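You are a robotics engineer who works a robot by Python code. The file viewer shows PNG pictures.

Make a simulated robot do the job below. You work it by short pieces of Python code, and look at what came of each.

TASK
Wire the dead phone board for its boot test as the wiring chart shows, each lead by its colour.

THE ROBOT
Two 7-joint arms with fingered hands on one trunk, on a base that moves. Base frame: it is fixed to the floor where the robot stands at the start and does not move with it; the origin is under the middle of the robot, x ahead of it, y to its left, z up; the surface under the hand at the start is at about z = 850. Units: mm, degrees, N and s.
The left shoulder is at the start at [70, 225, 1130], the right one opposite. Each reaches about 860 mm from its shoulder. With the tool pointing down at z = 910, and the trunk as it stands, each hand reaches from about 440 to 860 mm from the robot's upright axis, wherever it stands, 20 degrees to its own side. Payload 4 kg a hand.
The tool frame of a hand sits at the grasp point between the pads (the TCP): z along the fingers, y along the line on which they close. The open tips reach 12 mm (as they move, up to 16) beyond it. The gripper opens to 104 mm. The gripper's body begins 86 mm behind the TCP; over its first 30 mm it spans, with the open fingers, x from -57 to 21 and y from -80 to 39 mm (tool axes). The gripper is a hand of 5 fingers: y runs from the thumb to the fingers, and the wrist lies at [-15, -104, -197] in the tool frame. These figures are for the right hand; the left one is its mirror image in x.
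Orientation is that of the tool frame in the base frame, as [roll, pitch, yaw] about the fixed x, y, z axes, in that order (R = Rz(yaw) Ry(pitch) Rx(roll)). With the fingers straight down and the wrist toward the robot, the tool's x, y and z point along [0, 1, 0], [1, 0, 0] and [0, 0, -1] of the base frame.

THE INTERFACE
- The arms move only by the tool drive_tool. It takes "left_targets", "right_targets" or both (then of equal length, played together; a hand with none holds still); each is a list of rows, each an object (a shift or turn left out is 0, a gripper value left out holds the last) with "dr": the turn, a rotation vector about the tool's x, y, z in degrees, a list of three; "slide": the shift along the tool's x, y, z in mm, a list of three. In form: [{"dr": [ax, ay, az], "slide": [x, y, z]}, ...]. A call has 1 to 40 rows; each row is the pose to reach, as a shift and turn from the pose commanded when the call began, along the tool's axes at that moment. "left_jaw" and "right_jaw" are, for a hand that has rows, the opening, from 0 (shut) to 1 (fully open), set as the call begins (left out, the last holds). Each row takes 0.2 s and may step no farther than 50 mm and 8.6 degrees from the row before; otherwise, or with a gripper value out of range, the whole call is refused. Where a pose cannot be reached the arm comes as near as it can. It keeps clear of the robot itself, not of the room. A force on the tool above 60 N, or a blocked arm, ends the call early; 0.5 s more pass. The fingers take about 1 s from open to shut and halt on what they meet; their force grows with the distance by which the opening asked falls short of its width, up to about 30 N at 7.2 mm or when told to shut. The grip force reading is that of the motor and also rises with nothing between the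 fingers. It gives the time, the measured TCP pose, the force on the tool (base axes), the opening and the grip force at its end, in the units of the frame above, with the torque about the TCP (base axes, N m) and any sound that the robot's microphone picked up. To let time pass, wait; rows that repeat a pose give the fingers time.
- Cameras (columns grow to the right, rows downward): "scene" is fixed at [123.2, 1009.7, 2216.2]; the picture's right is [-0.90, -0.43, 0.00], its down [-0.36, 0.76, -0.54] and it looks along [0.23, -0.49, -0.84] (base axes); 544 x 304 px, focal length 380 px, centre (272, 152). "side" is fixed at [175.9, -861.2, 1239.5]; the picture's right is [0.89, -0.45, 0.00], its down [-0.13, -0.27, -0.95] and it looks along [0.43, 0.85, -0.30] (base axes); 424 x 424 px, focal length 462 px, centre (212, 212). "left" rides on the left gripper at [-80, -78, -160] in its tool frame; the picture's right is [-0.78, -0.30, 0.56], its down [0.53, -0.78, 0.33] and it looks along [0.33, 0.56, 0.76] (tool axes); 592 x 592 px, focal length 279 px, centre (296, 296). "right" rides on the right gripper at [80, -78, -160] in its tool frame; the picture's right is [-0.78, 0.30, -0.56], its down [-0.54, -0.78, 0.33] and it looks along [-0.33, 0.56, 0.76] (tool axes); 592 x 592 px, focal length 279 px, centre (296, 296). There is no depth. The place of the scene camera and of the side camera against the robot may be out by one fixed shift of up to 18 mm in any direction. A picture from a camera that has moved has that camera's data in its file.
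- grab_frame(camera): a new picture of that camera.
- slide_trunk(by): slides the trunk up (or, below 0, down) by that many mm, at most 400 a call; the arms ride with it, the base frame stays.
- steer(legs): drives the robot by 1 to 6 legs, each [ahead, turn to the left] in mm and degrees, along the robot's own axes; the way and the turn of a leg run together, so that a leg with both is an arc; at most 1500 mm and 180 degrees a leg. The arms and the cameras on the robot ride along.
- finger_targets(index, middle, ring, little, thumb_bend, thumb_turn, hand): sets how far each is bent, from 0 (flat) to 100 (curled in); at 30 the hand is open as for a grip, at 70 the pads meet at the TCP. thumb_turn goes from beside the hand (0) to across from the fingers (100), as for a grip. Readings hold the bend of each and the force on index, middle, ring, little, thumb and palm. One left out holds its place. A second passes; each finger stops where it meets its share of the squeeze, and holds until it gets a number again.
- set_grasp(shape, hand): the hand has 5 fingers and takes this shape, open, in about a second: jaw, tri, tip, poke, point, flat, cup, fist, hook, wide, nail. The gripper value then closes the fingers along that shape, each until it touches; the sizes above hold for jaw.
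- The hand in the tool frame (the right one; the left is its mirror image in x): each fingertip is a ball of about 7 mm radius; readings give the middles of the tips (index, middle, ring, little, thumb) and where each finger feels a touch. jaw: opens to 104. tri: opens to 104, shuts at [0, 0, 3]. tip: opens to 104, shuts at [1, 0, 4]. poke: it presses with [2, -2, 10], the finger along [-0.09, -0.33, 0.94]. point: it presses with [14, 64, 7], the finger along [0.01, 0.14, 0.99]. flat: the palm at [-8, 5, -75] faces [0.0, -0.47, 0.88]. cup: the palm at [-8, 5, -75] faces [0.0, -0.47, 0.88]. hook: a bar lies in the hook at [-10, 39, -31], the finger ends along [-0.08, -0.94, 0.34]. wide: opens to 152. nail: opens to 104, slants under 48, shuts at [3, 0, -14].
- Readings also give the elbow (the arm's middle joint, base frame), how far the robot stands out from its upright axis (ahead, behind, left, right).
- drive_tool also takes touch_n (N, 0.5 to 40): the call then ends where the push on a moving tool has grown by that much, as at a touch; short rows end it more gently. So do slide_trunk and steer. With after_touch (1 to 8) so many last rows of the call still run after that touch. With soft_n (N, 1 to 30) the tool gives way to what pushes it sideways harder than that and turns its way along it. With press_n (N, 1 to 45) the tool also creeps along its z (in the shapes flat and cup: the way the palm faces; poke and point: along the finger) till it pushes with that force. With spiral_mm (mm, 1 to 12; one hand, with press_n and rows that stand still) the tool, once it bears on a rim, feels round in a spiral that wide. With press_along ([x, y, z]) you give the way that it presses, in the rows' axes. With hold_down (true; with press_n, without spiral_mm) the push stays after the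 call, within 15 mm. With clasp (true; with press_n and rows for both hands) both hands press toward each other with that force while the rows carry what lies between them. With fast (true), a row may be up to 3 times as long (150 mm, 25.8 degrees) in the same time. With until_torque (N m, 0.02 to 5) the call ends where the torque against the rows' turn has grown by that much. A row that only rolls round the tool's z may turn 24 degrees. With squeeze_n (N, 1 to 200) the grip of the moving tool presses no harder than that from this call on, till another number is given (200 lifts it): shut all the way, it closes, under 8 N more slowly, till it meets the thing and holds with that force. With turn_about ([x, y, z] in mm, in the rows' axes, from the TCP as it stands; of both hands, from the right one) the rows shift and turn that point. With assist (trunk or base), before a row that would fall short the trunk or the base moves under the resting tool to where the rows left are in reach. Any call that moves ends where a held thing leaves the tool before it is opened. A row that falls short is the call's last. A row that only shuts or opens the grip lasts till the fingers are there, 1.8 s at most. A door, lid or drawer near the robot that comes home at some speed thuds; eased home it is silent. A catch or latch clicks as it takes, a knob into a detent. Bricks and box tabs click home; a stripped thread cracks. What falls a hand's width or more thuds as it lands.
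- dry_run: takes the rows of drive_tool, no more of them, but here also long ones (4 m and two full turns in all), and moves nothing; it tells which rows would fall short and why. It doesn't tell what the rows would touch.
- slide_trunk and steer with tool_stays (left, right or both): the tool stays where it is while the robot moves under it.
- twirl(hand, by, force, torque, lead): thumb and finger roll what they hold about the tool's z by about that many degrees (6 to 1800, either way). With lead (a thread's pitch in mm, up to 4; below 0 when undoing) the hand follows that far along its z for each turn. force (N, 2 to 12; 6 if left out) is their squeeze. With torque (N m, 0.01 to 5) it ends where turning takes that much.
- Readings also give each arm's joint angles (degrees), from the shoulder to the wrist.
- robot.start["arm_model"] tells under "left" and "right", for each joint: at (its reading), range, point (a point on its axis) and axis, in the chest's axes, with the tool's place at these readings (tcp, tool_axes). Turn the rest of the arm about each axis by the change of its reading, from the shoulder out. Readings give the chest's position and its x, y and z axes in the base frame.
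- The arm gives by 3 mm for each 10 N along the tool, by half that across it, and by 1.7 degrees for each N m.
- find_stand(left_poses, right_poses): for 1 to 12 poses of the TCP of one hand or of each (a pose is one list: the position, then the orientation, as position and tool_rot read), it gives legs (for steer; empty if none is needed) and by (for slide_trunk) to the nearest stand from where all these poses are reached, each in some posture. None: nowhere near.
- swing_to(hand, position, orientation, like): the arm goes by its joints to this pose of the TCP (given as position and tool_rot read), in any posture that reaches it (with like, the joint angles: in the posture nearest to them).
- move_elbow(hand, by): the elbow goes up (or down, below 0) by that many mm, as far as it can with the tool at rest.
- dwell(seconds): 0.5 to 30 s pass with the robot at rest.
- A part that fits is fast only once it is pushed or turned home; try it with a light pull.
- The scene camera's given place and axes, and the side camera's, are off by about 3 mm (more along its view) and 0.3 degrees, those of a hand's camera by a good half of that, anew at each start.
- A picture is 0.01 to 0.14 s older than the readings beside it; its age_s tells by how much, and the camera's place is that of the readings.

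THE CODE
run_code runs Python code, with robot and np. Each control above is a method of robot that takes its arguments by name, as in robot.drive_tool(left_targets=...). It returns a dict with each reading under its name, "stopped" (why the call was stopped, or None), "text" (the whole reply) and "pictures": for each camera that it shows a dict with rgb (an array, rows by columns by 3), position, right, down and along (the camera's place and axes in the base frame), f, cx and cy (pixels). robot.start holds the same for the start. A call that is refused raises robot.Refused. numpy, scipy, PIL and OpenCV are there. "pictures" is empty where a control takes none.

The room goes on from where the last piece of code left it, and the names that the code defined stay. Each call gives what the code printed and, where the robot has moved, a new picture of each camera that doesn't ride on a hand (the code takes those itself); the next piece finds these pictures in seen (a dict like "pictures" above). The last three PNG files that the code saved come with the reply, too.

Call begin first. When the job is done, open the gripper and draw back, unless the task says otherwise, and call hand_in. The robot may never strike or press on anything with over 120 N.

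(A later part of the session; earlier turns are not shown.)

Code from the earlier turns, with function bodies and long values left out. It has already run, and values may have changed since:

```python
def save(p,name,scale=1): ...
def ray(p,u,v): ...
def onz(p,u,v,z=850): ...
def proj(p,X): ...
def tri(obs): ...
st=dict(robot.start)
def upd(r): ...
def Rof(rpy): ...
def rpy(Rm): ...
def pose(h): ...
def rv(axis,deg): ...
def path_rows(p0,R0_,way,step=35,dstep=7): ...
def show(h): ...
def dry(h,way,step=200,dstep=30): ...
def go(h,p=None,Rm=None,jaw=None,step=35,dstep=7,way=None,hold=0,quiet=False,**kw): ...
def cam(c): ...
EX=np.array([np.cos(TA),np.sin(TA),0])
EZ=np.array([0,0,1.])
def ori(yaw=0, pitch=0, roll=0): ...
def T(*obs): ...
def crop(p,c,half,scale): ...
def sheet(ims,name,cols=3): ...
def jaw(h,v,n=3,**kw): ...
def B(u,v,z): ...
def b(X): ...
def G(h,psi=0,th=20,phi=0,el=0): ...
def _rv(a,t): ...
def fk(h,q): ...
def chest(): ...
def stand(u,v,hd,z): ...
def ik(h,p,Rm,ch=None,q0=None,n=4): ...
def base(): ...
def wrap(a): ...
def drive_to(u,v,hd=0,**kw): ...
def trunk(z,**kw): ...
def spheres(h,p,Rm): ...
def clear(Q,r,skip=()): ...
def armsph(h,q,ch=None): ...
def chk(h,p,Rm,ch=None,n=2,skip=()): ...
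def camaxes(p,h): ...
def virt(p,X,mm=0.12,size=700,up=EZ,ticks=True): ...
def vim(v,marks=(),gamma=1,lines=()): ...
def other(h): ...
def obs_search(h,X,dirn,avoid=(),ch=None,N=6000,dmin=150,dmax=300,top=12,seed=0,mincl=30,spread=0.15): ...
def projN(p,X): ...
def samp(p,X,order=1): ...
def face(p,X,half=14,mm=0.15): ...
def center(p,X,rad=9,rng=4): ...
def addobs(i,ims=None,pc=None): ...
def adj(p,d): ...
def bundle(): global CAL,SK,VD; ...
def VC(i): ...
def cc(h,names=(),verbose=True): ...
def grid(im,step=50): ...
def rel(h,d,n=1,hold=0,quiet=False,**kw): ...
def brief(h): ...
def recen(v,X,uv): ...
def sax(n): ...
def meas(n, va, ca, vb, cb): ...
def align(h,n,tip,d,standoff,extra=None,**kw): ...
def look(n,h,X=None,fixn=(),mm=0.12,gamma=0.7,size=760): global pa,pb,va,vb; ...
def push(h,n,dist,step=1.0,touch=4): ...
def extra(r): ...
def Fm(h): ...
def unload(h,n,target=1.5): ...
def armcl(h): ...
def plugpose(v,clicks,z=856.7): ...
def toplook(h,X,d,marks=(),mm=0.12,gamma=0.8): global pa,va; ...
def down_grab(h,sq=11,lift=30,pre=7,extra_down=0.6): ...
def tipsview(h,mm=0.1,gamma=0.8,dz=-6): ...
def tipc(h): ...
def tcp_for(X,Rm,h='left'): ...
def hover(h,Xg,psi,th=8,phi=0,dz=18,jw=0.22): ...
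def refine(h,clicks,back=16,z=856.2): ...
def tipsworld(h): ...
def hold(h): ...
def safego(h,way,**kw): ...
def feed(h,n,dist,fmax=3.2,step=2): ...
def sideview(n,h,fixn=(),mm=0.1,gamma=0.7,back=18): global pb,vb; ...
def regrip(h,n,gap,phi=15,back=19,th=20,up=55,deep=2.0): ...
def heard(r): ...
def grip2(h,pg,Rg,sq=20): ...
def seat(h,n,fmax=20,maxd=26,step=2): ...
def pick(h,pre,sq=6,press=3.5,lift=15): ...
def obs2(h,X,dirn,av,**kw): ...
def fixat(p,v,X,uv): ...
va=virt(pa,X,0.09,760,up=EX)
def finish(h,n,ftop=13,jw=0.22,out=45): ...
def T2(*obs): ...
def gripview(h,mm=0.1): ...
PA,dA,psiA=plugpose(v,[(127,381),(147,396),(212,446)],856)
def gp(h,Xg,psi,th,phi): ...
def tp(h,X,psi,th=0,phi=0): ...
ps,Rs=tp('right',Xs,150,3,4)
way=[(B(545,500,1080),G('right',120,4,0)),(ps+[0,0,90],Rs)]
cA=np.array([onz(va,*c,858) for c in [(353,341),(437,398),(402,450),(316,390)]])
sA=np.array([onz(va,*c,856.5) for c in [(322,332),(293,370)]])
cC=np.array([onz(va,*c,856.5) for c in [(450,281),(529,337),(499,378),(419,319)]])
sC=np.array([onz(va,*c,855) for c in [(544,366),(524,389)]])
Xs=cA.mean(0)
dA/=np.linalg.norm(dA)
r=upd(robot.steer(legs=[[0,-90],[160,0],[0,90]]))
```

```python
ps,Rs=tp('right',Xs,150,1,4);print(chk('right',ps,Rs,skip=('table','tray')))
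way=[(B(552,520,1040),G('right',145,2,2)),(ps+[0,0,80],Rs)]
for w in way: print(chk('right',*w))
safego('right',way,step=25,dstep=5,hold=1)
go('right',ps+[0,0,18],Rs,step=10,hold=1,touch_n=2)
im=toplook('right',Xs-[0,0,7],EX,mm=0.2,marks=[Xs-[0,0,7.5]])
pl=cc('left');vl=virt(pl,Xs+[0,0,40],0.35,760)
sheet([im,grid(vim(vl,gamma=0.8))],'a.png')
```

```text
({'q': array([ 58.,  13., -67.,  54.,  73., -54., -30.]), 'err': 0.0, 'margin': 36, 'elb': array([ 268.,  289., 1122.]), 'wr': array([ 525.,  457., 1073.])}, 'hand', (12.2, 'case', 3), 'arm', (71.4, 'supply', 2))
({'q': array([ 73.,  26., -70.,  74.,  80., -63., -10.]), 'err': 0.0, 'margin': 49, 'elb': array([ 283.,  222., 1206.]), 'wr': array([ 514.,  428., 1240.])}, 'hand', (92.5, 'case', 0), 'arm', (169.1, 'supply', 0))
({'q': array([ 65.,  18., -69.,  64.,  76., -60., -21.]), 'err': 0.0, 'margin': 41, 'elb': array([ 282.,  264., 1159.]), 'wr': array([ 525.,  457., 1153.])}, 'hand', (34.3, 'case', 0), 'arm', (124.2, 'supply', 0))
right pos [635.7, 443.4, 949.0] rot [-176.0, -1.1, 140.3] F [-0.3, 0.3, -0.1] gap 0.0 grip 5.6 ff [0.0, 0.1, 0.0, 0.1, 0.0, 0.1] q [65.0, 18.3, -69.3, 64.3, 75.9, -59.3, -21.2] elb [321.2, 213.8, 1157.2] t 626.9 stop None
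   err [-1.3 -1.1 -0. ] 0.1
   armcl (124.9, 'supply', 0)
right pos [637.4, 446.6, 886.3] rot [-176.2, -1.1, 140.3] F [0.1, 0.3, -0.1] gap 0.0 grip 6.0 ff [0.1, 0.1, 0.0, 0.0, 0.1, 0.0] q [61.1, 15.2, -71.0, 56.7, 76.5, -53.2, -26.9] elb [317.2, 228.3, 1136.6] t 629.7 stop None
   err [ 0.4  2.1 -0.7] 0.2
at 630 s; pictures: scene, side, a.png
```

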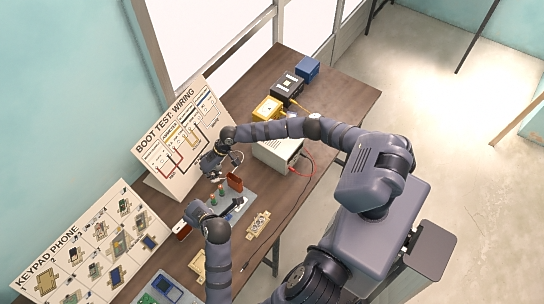

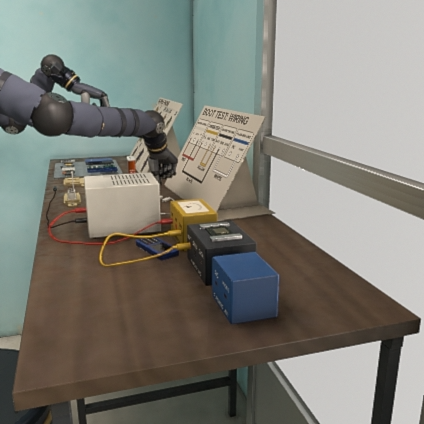

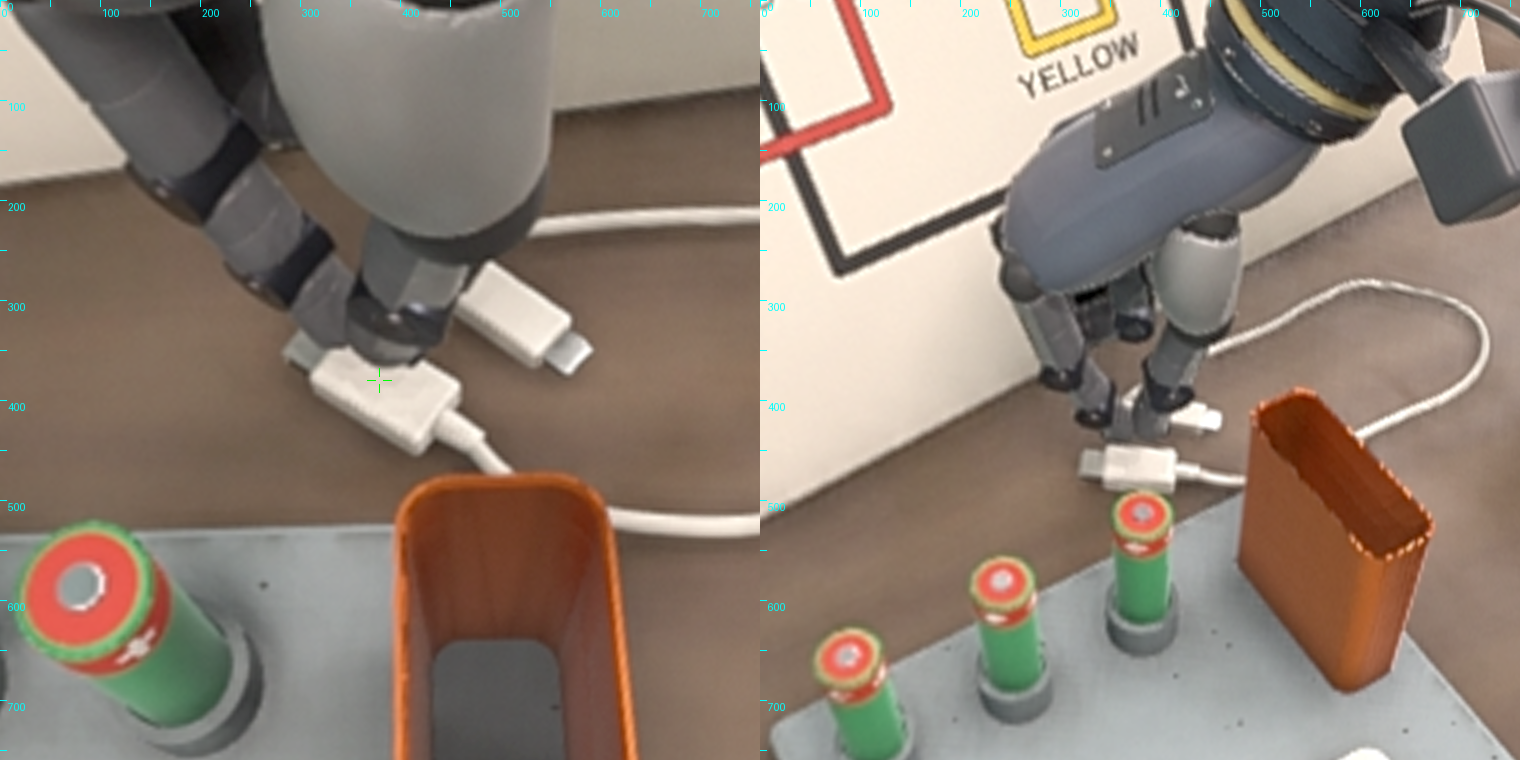

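```python
rel('right',[0,0,-10],2,hold=1,quiet=True)
r=rel('right',[0,0,-14],14,touch_n=1.5);print(st.get('right_touch'))
def drag(h,wps,press=2,step=4,dstep=3):
    p0,R0_=pose(h);dn=(R0_.T@np.array([0,0,-1.])).tolist();way=[]
    for (u_,v_,ps_) in wps:
        p,Rm=tp(h,B(u_,v_,865),ps_,1,4);p[2]=p0[2];way.append((p,Rm));print(clear(*spheres(h,p,Rm),skip=('table','tray')))
    go(h,way=way,step=step,dstep=dstep,press_n=press,press_along=dn);print(st.get(h+'_touch'),st[h+'_finger forces'])
print(b(pose('right')[0]))
drag('right',[(549,535,175)])
X=pose('right')[0]-[0,0,10]
im=toplook('right',X,EX,mm=0.2)
pl=cc('left');vl=virt(pl,X+[0,0,20],0.25,760)
sheet([im,grid(vim(vl,gamma=0.8))],'a.png')
```

```text
right pos [555.1 546.  870.1] F [-1.1 -0.4  1.5] M [0.0, -0.02, 0.04] gap 0.0 grip 6.4 ff [0.0, 0.0, 0.0, 0.1, 0.1, 0.0] t 632.6 stop stopped in row 8 (right hand): the force on the tool changed by as much as was asked; the commanded pose now lies on the row's line, as far along as the tool got
[[1.2, 6.4, 4.6], None, None, None, [0.2, -9.0, 6.4]]
[555.1 546.  870.1]
(15.4, 'chartb3', 13)
right pos [629.6, 434.5, 870.2] rot [-176.1, -0.8, 165.5] F [0.5, 0.1, 2.5] gap 0.0 grip 6.2 ff [0.0, 0.0, 0.0, 0.1, 0.0, 0.0] q [61.8, 8.8, -65.9, 39.4, 88.9, -64.8, -66.9] elb [327.9, 266.5, 1136.8] t 634.8 stop None
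   err [-1.2 -1.1  0.1] 0.3
[[1.2, 6.4, 4.6], None, None, None, [0.2, -9.0, 6.4]] [0.0, 0.0, 0.0, 0.1, 0.0, 0.0]
at 635 s; pictures: scene, side, a.png
```

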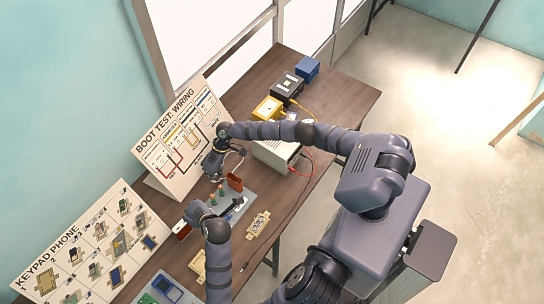

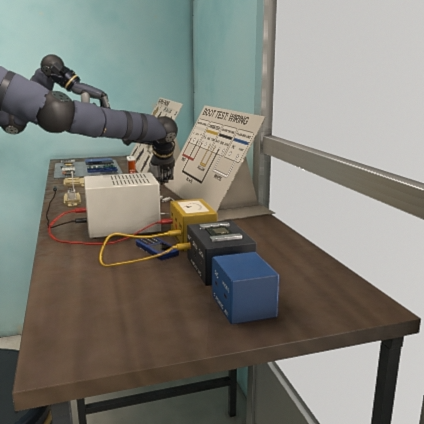

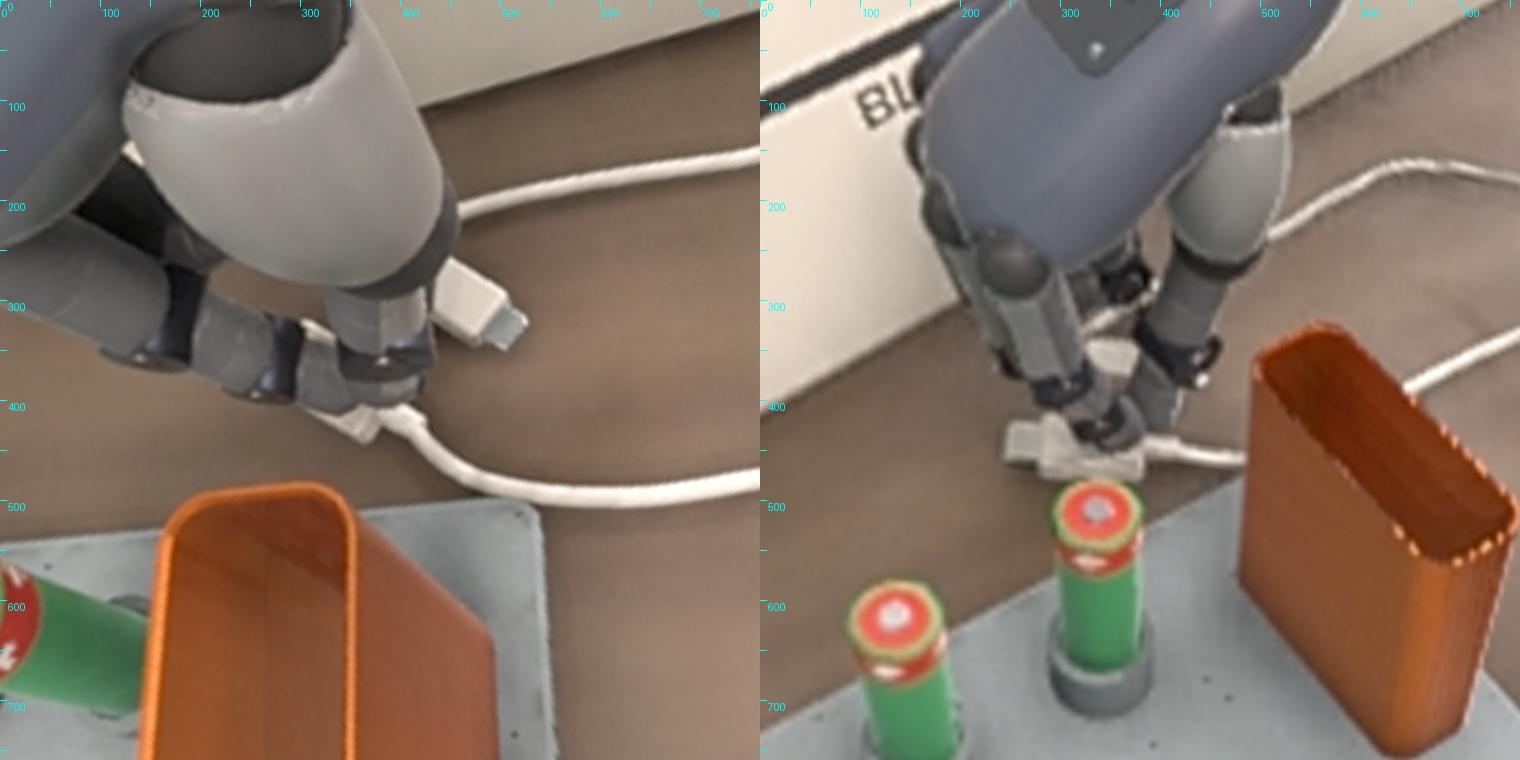

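```python
rel('right',[0,0,60],4,hold=1)
Xs2=Xs.copy();Xs2[2]=857.5
for th in (0,-8,-14,-20):
    print(th,[clear(*spheres('right',*tp('right',Xs2,ps_,th,ph)),skip=('table','tray')) for ps_,ph in ((53,0),(53,3),(60,0),(46,0))])
print(chk('right',*tp('right',Xs2,53,-14,0),skip=('table','tray')))
toplook('right',Xs2,EX,mm=0.2).save('a.png')
```

```text
right pos [548.3 533.2 930.4] F [ 0.2 -0.5  0.9] M [0.02, -0.01, 0.01] gap 0.0 grip 6.2 ff [0.0, 0.0, 0.1, 0.1, 0.0, 0.0] t 635.9 stop None
0 [(-1.0, 'bat0', 3), (1.9, 'bat0', 2), (-2.8, 'bat0', 2), (1.1, 'bat0', 3)]
-8 [(3.0, 'bat0', 3), (6.4, 'bat0', 2), (0.0, 'bat0', 3), (6.6, 'bat0', 3)]
-14 [(6.2, 'bat0', 3), (9.6, 'bat0', 2), (2.0, 'bat0', 3), (11.0, 'bat0', 3)]
-20 [(9.8, 'bat0', 3), (12.8, 'bat0', 2), (4.2, 'bat0', 3), (15.7, 'bat0', 2)]
({'q': array([ 63., -11., -84.,  34.,  28., -86.,  87.]), 'err': 0.1, 'margin': 12, 'elb': array([ 275.,  429., 1146.]), 'wr': array([ 490.,  635., 1056.])}, 'hand', (6.2, 'bat0', 3), 'arm', (75.7, 'bat1', 4))
at 636 s; pictures: scene, side, a.png
```

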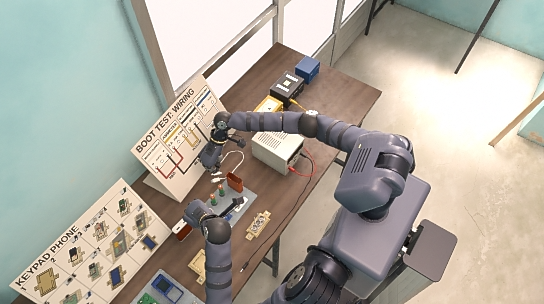

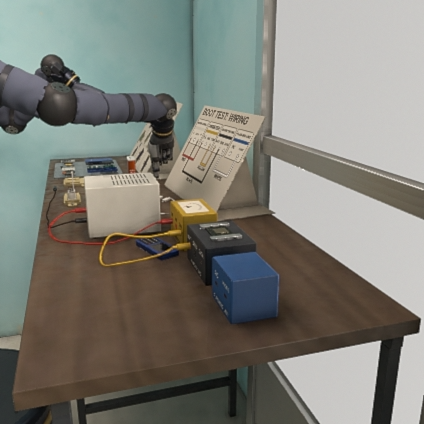

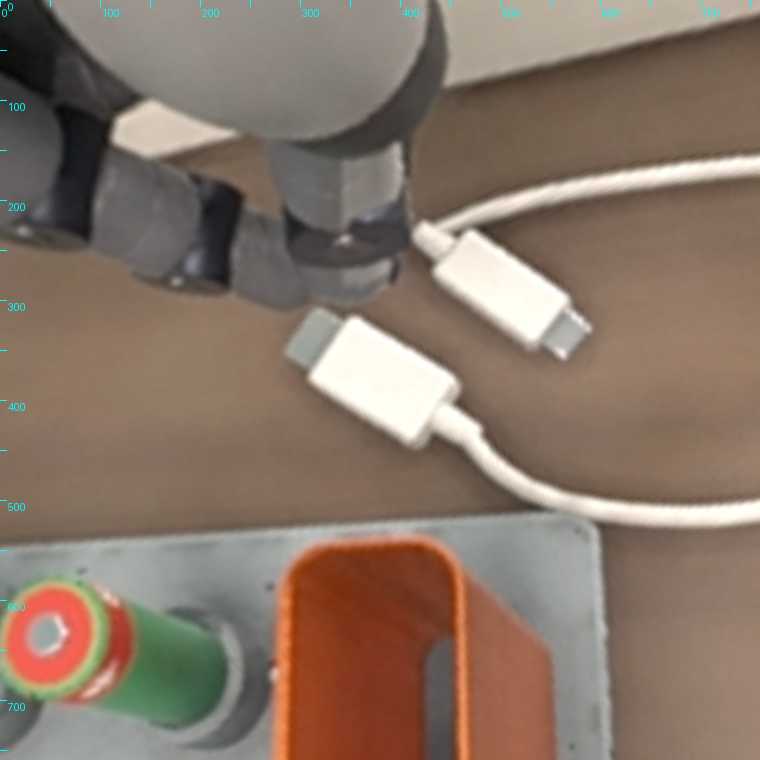

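```python
cA=np.array([onz(va,*c,858) for c in [(355,315),(461,385),(419,448),(308,377)]]);Xs=cA.mean(0);dA=(cA[0]+cA[3]-cA[1]-cA[2]);dA/=np.linalg.norm(dA);psiA=np.degrees(np.arctan2(b(dA)[1],b(dA)[0]));print(b(Xs),psiA)
Xp=Xs-dA*1+np.cross(EZ,dA)*2;Xp[2]=857.8
pp,Rp=tp('right',Xp,psiA+120,1,0);print(chk('right',pp,Rp,skip=('table','tray')))
go('right',pp+[0,0,45],Rp,jaw=0.36,step=10,hold=3,quiet=True);brief('right');print(st['right_fingertips'])
ft=np.array(st['right_fingertips']);mid=(ft[0]+ft[4])/2;print(mid)
pp=Xp-Rp@mid
go('right',pp+[0,0,14],Rp,step=8,hold=1,quiet=True,touch_n=2);brief('right')
p0,R0_=pose('right');mk=[p0+R0_@ft[i] for i in (0,4)];mk=[np.r_[m[:2],857.5] for m in mk]
im=toplook('right',Xp,EX,mm=0.15,marks=mk)
pl=cc('left');vl=virt(pl,Xp+[0,0,20],0.25,760)
sheet([im,grid(vim(vl,gamma=0.8,marks=mk))],'a.png')
```

```text
[553.3 543.7 858. ] 52.722919010886585
({'q': array([ 59.,   7., -61.,  37.,  88., -63., -69.]), 'err': 0.0, 'margin': 30, 'elb': array([ 276.,  322., 1127.]), 'wr': array([ 556.,  438., 1058.])}, 'hand', (8.9, 'chartb2', 13), 'arm', (59.3, 'supply', 3))
right pos [552.1 544.4 905.3] F [-0.3  0.4 -0.2] M [-0.01, 0.01, -0.01] gap 39.1 grip 0.0 ff [0.0, 0.1, 0.1, 0.0, 0.0, 0.0] t 637.4 stop None
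[[0.5, 25.9, 4.8], [-8.3, -4.2, -47.0], [-25.4, -7.3, -56.0], [-35.9, -8.3, -62.6], [-0.1, -26.1, 3.4]]
[ 0.2 -0.1  4.1]
right pos [550.6 545.5 877. ] F [0.5 1.  1. ] M [0.0, 0.01, -0.04] gap 39.0 grip 0.0 ff [0.0, 0.1, 0.0, 0.1, 0.1, 0.0] t 639.3 stop None
at 639 s; pictures: scene, side, a.png
```

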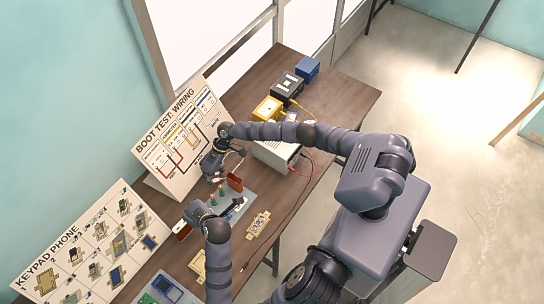

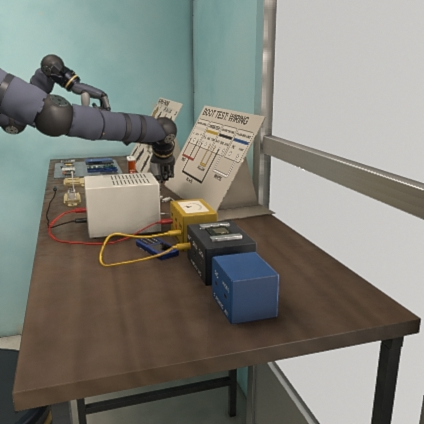

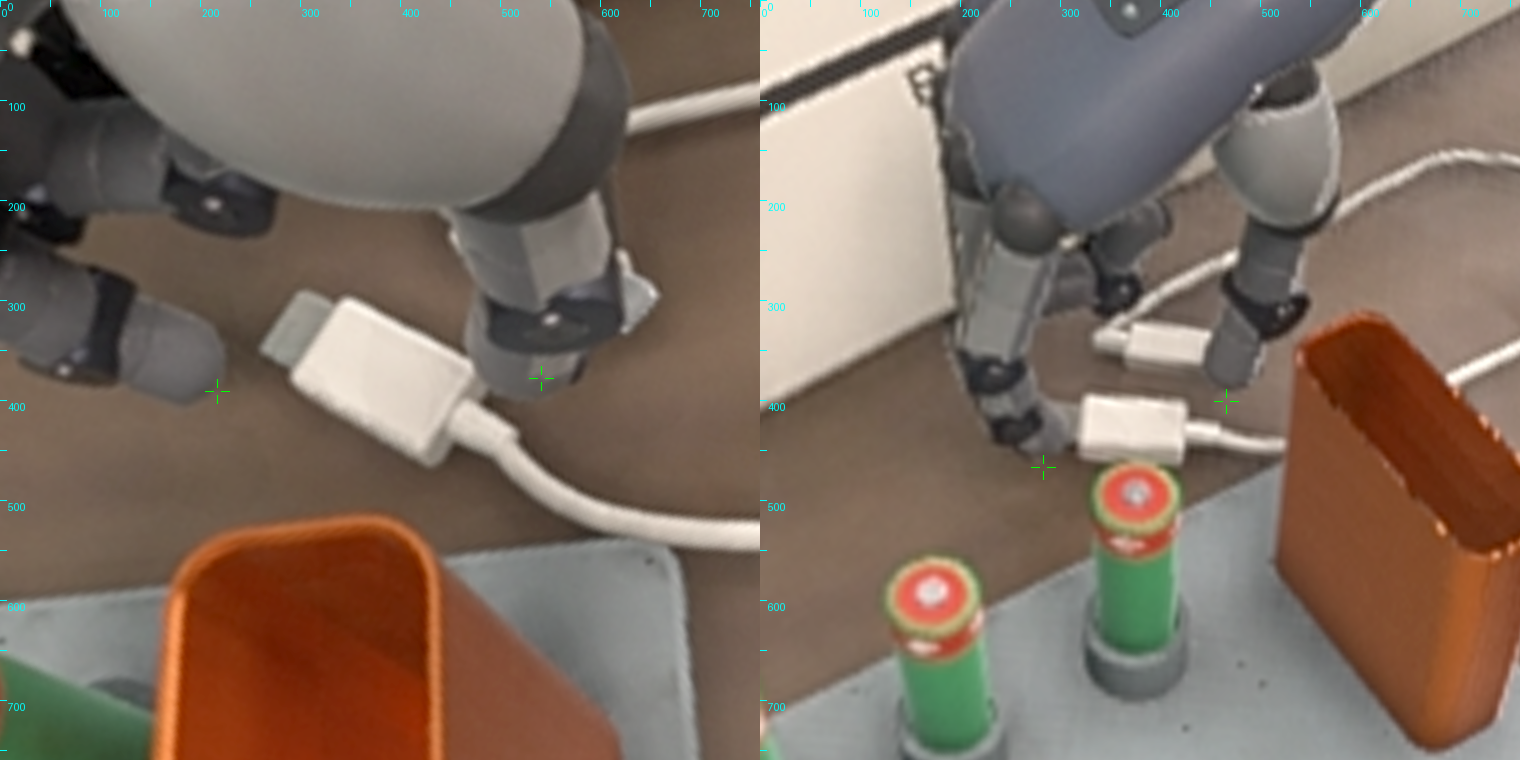

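```python
rel('right',EX*1.2,1,quiet=True)
pick('right',7,sq=3.5,press=2,lift=0)
X=Xp
im=toplook('right',Xp,EX,mm=0.15)
pl=cc('left');vl=virt(pl,Xp+[0,0,10],0.2,760)
sheet([im,grid(vim(vl,gamma=0.8))],'a.png')
```

```text
right pos [552.2 545.  862.7] F [-0.1  0.1  0.3] M [-0.01, 0.0, 0.01] gap 39.0 grip 0.0 ff [0.0, 0.0, 0.0, 0.0, 0.3, 0.0] t 643.1 stop stopped in row 10 (right hand): the force on the tool changed by as much as was asked; the commanded pose now lies on the row's line, as far along as the tool got
   touch [[1.2, 6.4, 4.6], None, None, None, [0.2, -9.0, 6.4]]
right pos [552.3 545.  862.6] F [0.5 0.3 2.3] M [-0.02, 0.03, -0.01] gap 39.1 grip 0.1 ff [0.9, 0.0, 0.1, 0.0, 1.7, 0.0] t 644.0 stop None
   touch [[3.1, 27.3, 12.3], None, None, None, [4.1, -30.8, 11.9]]
right pos [552.4 544.8 862.8] F [-0.8  0.2 -0.4] M [0.02, -0.01, 0.02] gap 27.9 grip 2.9 ff [3.3, 0.1, 0.0, 0.1, 3.0, 0.0] t 645.5 stop None
   gap 27.9 grip 2.9 ff 3.3 3.0 [-0.1, 21.1, 3.6] [0.3, -21.1, 2.7] [[-1.0, 16.7, 5.0], None, None, None, [-1.8, -16.2, 4.2]]
at 645 s; pictures: scene, side, a.png
```

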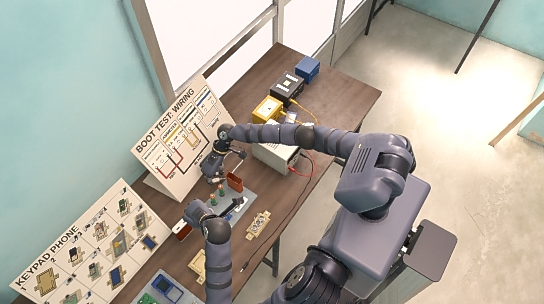

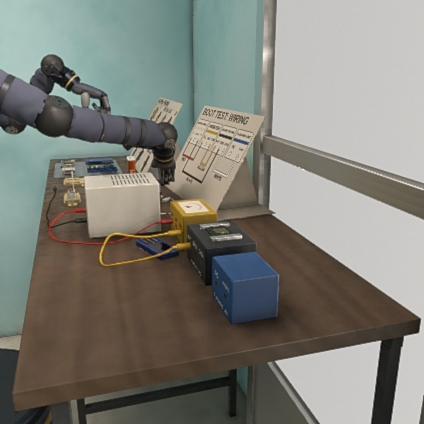

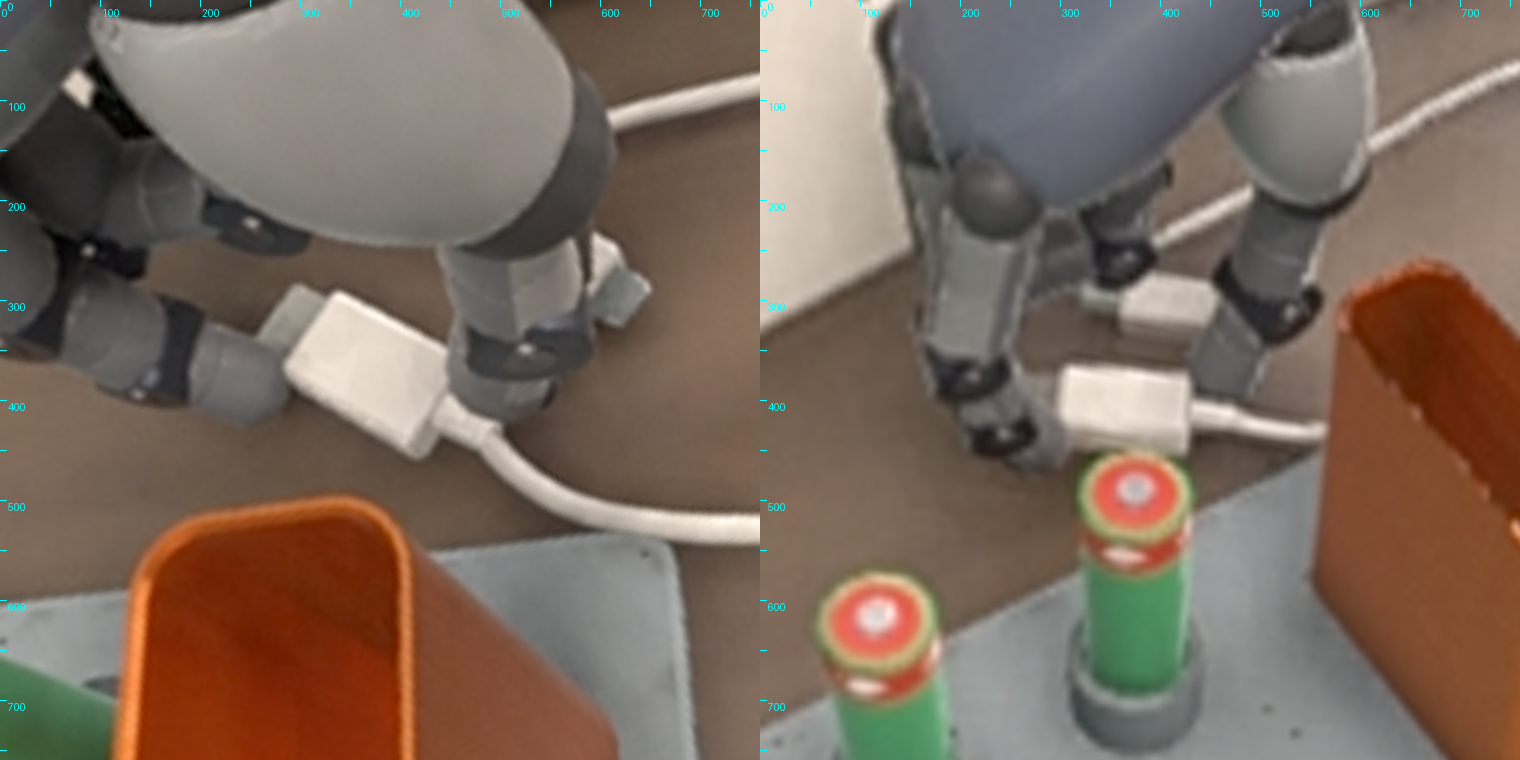

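```python
best=[]
for u_ in range(525,565,5):
  for v_ in range(430,480,5):
    best.append((clear(*spheres('right',*gp('right',B(u_,v_,856),66,4,0)),skip=('table','tray'))[0],u_,v_))
best.sort(reverse=True);print(best[:6])
rel('right',[0,0,11],4,hold=1);hold('right')
p0,R0_=pose('right')
way=[(B(548,500,p0[2]),rv(EZ,8)@R0_),(B(545,455,p0[2]),rv(EZ,13)@R0_)]
for w in way: print(chk('right',*w,skip=('table','tray')))
toplook('right',Xp,EX,mm=0.15).save('a.png')
```

```text
[(31.6, 545, 445), (29.3, 550, 445), (29.3, 550, 440), (29.1, 540, 445), (28.3, 550, 450), (28.2, 545, 450)]
right pos [551.7 545.2 872.7] F [0.2 0.3 0.2] M [0.02, 0.02, 0.0] gap 27.9 grip 3.1 ff [2.7, 0.1, 0.0, 0.0, 2.7, 0.0] t 646.8 stop None
   gap 27.9 grip 3.1 ff 2.7 2.7 [-0.1, 21.1, 3.6] [0.3, -21.1, 2.7] [[-2.0, 15.9, 4.6], None, None, None, [-1.9, -15.7, 3.5]]
({'q': array([ 61.,  11., -60.,  36.,  91., -71., -79.]), 'err': 0.0, 'margin': 34, 'elb': array([ 279.,  303., 1136.]), 'wr': array([ 568.,  396., 1070.])}, 'hand', (21.5, 'case', 8), 'arm', (64.5, 'supply', 3))
({'q': array([ 61.,  14., -59.,  33.,  93., -76., -88.]), 'err': 0.0, 'margin': 31, 'elb': array([ 279.,  287., 1141.]), 'wr': array([ 574.,  353., 1070.])}, 'hand', (28.7, 'case', 8), 'arm', (59.7, 'supply', 3))
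at 647 s; pictures: scene, side, a.png
```

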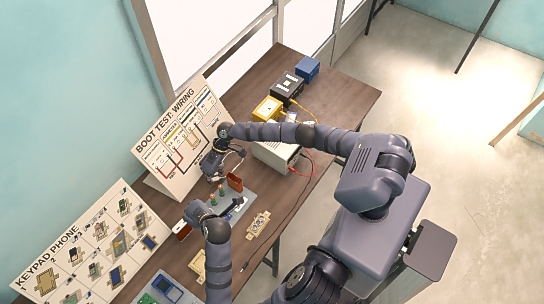

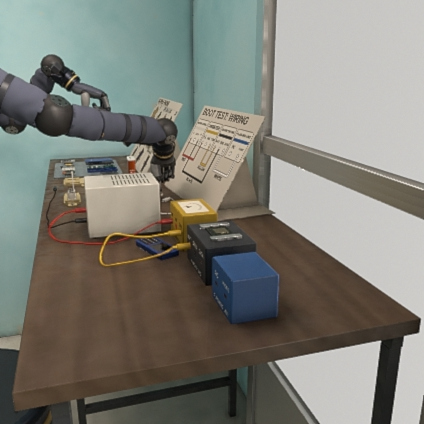

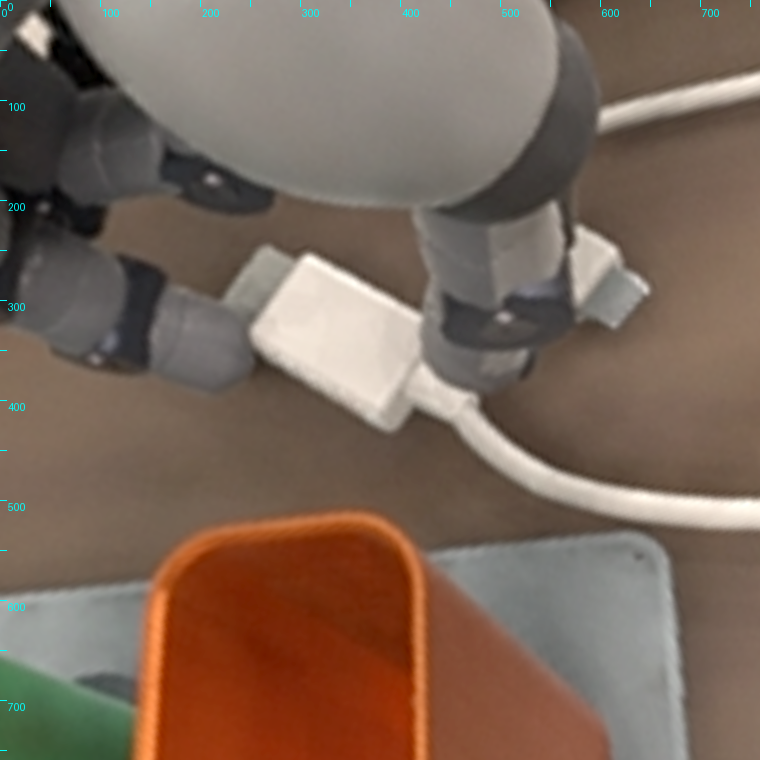

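```python
way=[(B(548,500,p0[2]),rv(EZ,8)@R0_),(B(545,450,p0[2]),rv(EZ,13)@R0_)]
safego('right',way,step=6,dstep=2,hold=1,touch_n=3);hold('right')
X=pose('right')[0]-[0,0,10]
im=toplook('right',X,EX,mm=0.25)
pl=cc('left');vl=virt(pl,X+[0,0,10],0.35,760)
sheet([im,grid(vim(vl,gamma=0.8))],'a.png')
```

```text
right pos [614.2, 352.0, 872.3] rot [179.8, -1.0, 176.0] F [0.3, 0.5, -1.2] gap 26.1 grip 3.0 ff [2.3, 0.0, 0.0, 0.0, 2.3, 0.1] q [61.1, 13.8, -57.4, 33.0, 92.6, -76.7, -88.9] elb [319.6, 235.6, 1141.0] t 650.9 stop None
   err [ 1.8 -0.8 -0.4] 0.3
   armcl (63.5, 'supply', 3)
   gap 26.1 grip 3.0 ff 2.3 2.3 [-0.9, 20.5, 3.8] [0.5, -22.4, 2.9] [[-1.6, 16.3, 3.9], None, None, None, [-2.8, -16.6, 4.8]]
at 651 s; pictures: scene, side, a.png
```

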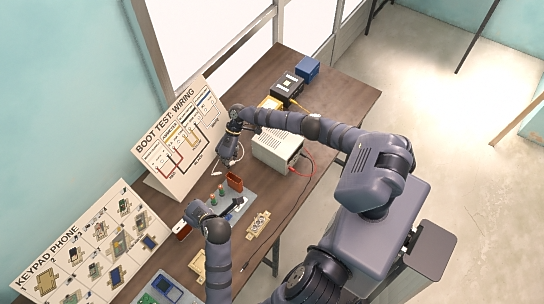

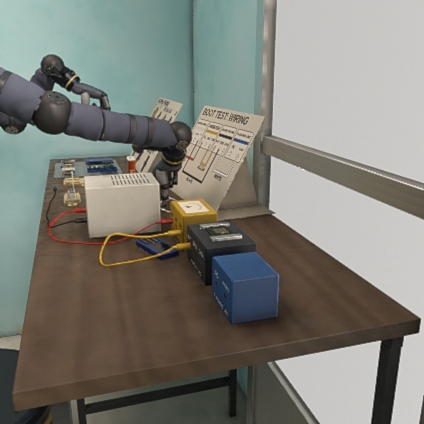

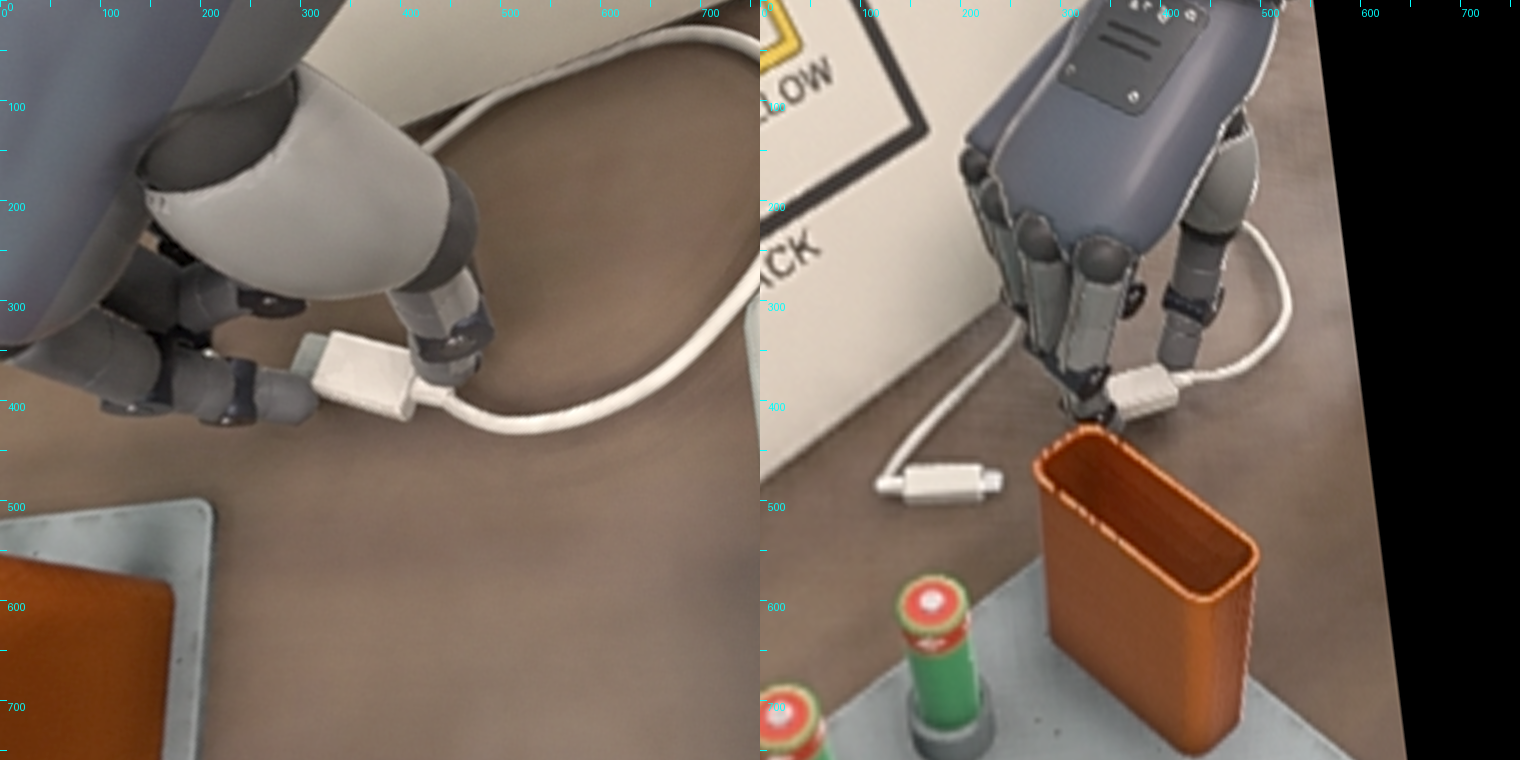

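```python
r=rel('right',[0,0,-10],8,hold=1,touch_n=2.5);hold('right')
jaw('right',0.37,3);rel('right',[0,0,70],6,hold=0)
X=B(545,450,858)
safego('right',[(B(540,450,990),G('right',150,2,0)),(B(540,450,990),G('right',75,4,0))],step=25,dstep=6,hold=1)
upd(robot.set_grasp(shape='nail',hand='right'));jaw('right',0.27,3);brief('right');print(st['right_fingertips'])
toplook('right',X,EX,mm=0.3).save('a.png')
```

```text
right pos [543.6 450.3 862.8] F [-0.2  0.5  0.1] M [-0.04, 0.0, 0.03] gap 26.3 grip 3.5 ff [2.5, 0.1, 0.1, 0.1, 2.6, 0.1] t 652.9 stop None
   gap 26.3 grip 3.5 ff 2.5 2.6 [-0.9, 20.5, 3.8] [0.0, -20.1, 3.3] [[-1.9, 17.0, 4.0], None, None, None, [-2.0, -15.5, 5.2]]
right pos [546.1 449.7 932.6] F [-0.3  0.7  0.2] M [-0.02, 0.01, 0.0] gap 38.2 grip 0.1 ff [0.0, 0.0, 0.1, 0.0, 0.0, 0.0] t 656.3 stop None
right pos [608.7, 354.2, 989.9] rot [179.7, -4.0, 65.4] F [-0.2, 0.3, -0.4] gap 38.5 grip 0.1 ff [0.1, 0.0, 0.1, 0.1, 0.1, 0.0] q [55.5, 27.8, -59.9, 94.5, 26.5, -85.7, 68.9] elb [273.3, 169.2, 1126.5] t 660.4 stop None
   err [ 1.2  0.6 -0.1] 0.3
   armcl (110.3, 'supply', 0)
right pos [540.5 448.7 990.6] F [-0.5  0.6 -0.1] M [-0.01, 0.0, 0.0] gap 27.8 grip 0.0 ff [0.0, 0.0, 0.0, 0.1, 0.0, 0.0] t 663.4 stop None
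[[1.6, 21.2, -14.1], [-9.1, -3.9, -46.8], [-25.6, -7.1, -55.2], [-36.2, -7.8, -62.1], [1.0, -22.1, -14.6]]
at 663 s; pictures: scene, side, a.png
```

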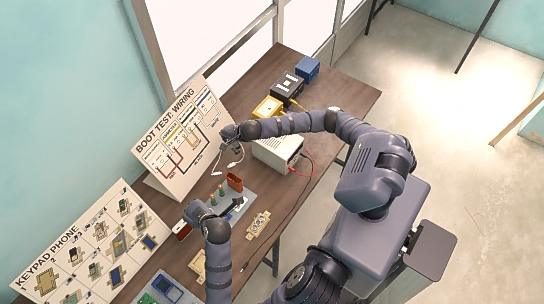

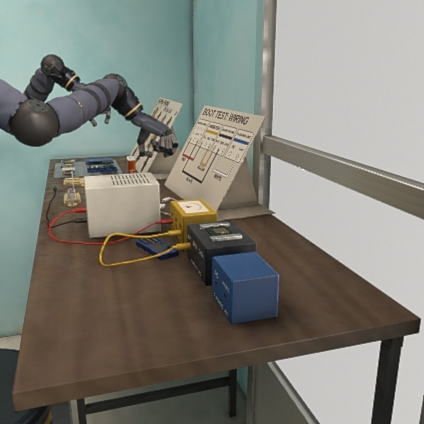

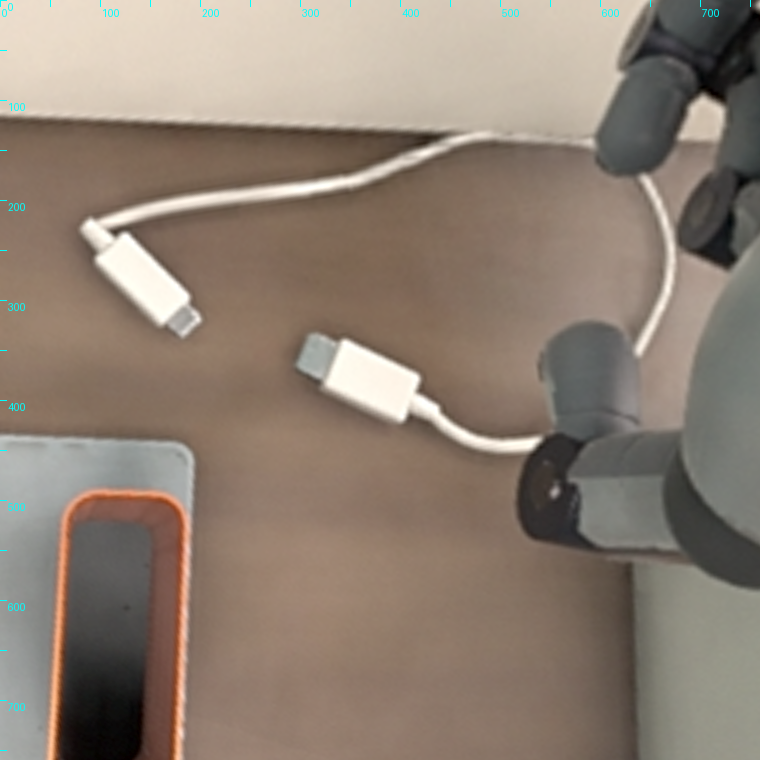

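```python
def rect(v,cl,z):
    c=np.array([onz(v,*x,z) for x in cl]) # front-right, back-right, back-left, front-left
    d=c[0]+c[3]-c[1]-c[2];d/=np.linalg.norm(d);ps=np.degrees(np.arctan2(b(d)[1],b(d)[0]));fr=(c[0]+c[3])/2
    print('centre',b(c.mean(0)),'psi',round(ps,1),'len',np.linalg.norm(c[0]-c[1]).round(1),'wid',np.linalg.norm(c[0]-c[3]).round(1));return c.mean(0),d,ps
Xs,dA,psiA=rect(va,[(342,338),(422,373),(403,424),(323,388)],858)
Xg=Xs-dA*3;Xg[2]=856.2
print(chk('right',*gp('right',Xg,psiA,5,0),skip=('table','tray')))
hover('right',Xg,psiA,5,0,dz=70,jw=0.27)
hover('right',Xg,psiA,5,0,dz=18,jw=0.27)
def marks2(h,z=857):
    p0,R0_=pose(h);ft=np.array(st[h+'_fingertips']);return [np.r_[(p0+R0_@ft[i])[:2],z] for i in (0,4)]
im=toplook('right',Xg,dA,mm=0.12,marks=marks2('right'))
pl=cc('left');vl=virt(pl,Xg+[0,0,10],0.25,760)
sheet([im,grid(vim(vl,gamma=0.8))],'a.png')
```

```text
centre [544.5 452.1 858. ] psi 69.3 len 26.8 wid 16.5
({'q': array([ 45.,  23., -64.,  78.,  15., -70.,  78.]), 'err': 0.0, 'margin': 45, 'elb': array([ 215.,  238., 1072.]), 'wr': array([ 434.,  455., 1037.])}, 'hand', (32.6, 'case', 3), 'arm', (28.7, 'supply', 3))
right pos [541.1 449.7 910.5] F [-0.7  0.5 -0.4] M [0.02, -0.01, -0.03] gap 28.0 grip 0.1 ff [0.0, 0.0, 0.0, 0.0, 0.0, 0.0] t 665.6 stop None
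right pos [545.1 448.2 860. ] F [0.4 0.2 0.5] M [-0.03, -0.01, 0.0] gap 28.0 grip 0.1 ff [0.0, 0.0, 0.1, 0.0, 0.1, 0.1] t 667.2 stop None
at 667 s; pictures: scene, side, a.png
```

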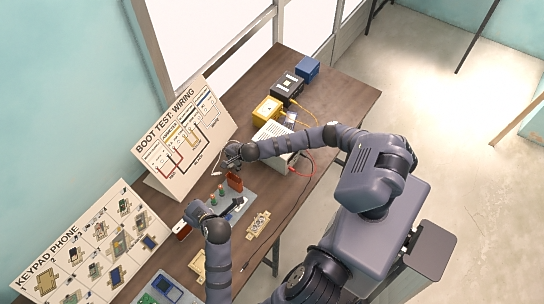

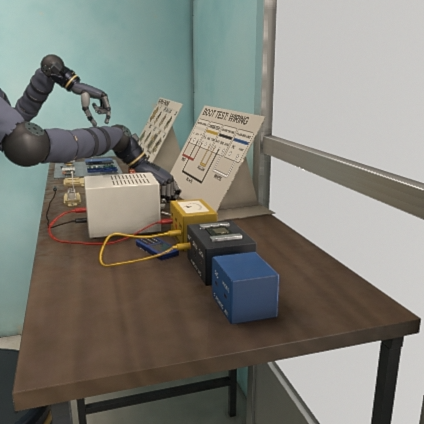

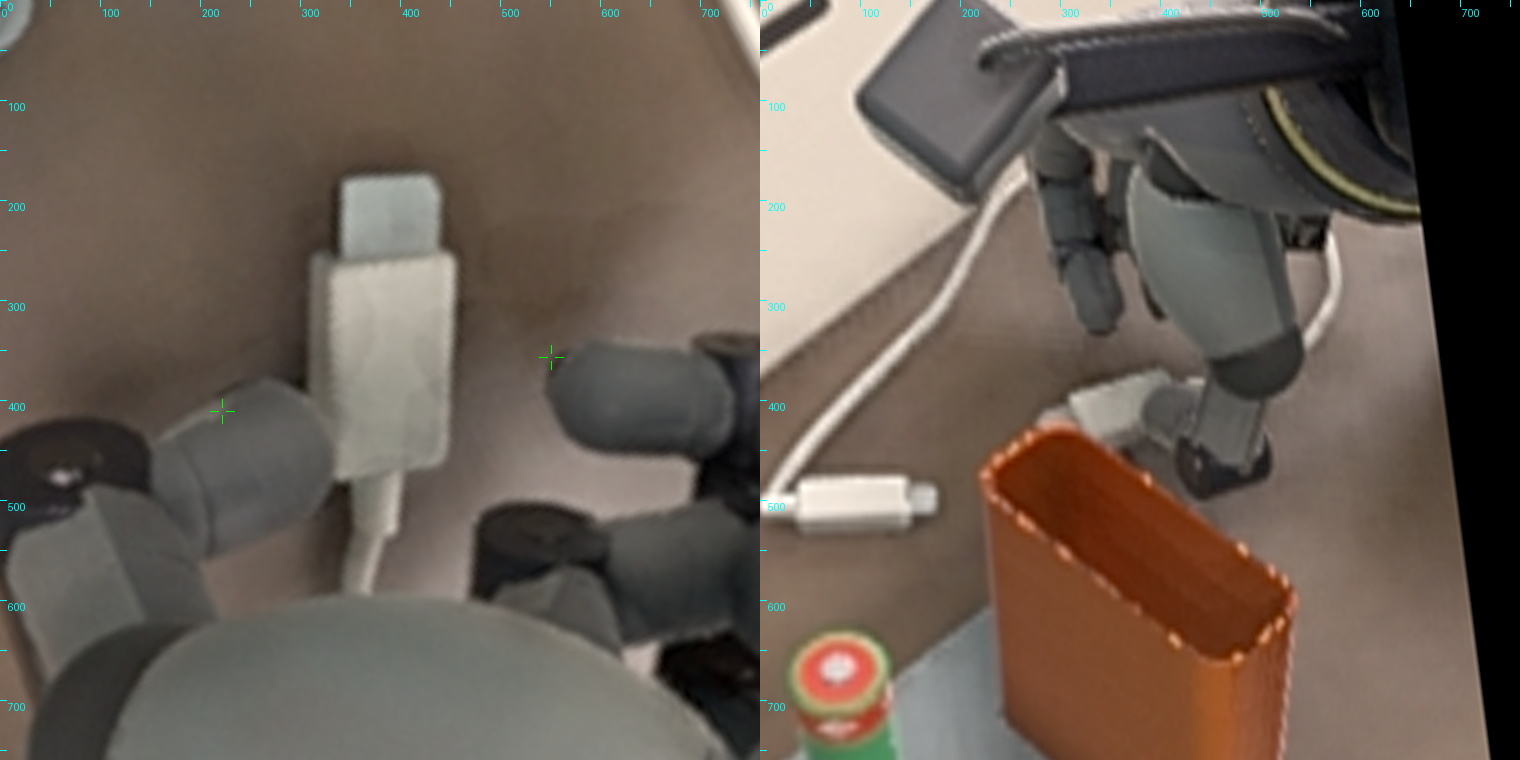

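```python
Xs,dA,psiA=rect(va,[(456,251),(447,463),(333,481),(329,264)],858)
Xg=Xs-dA*3;Xg[2]=856.2
p0,R0_=pose('right');dd=tcp_for(Xg,R0_,'right')-p0;dd[2]=0;print(b(dd));rel('right',dd,1,hold=1,quiet=True)
pick('right',9,sq=6,press=3.5,lift=15)
X=pose('right')[0]+[0,0,14]
im=toplook('right',X,dA,mm=0.1)
pl=cc('left');vl=virt(pl,X,0.15,760)
sheet([im,grid(vim(vl,gamma=0.8))],'a.png')
```

```text
centre [545.  450.8 858. ] psi 68.7 len 26.9 wid 16.2
[-1.7 -1.3  0. ]
right pos [542.3 447.1 843.2] F [-0.2  1.   0.1] M [0.02, 0.04, 0.02] gap 27.9 grip 0.1 ff [0.1, 0.0, 0.0, 0.0, 0.3, 0.1] t 671.2 stop stopped in row 11 (right hand): the force on the tool changed by as much as was asked; the commanded pose now lies on the row's line, as far along as the tool got
   touch [None, None, None, None, [-2.8, -23.8, -7.0]]
right pos [542.6 447.3 842.9] F [-0.2 -1.1  4. ] M [-0.01, 0.03, -0.04] gap 28.1 grip 0.1 ff [1.2, 0.0, 0.0, 0.0, 2.4, 0.0] t 671.9 stop None
   touch [[4.4, 18.5, -7.0], None, None, None, [-4.0, -24.2, -8.2]]
right pos [542.3 446.8 842.8] F [ 0.4 -0.1  4.1] M [-0.04, -0.04, 0.02] gap 12.5 grip 6.0 ff [9.1, 0.1, 0.0, 0.0, 6.3, 0.0] t 673.6 stop None
   gap 12.5 grip 6.0 ff 9.1 6.3 [2.9, 11.4, -13.7] [2.6, -15.1, -14.9] [[1.9, 10.1, -10.0], None, None, None, [2.5, -8.3, -13.5]]
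right pos [541.8 445.9 856.3] F [-0.2  0.3 -0.6] M [0.01, -0.06, 0.0] gap 11.9 grip 6.0 ff [5.3, 0.0, 0.1, 0.1, 5.2, 0.1] t 674.7 stop None
   gap 11.9 grip 6.0 ff 5.3 5.2 [2.1, 13.9, -14.0] [3.1, -13.8, -14.5] [[1.8, 7.4, -13.0], None, None, None, [1.9, -9.1, -13.2]]
at 675 s; pictures: scene, side, a.png
```

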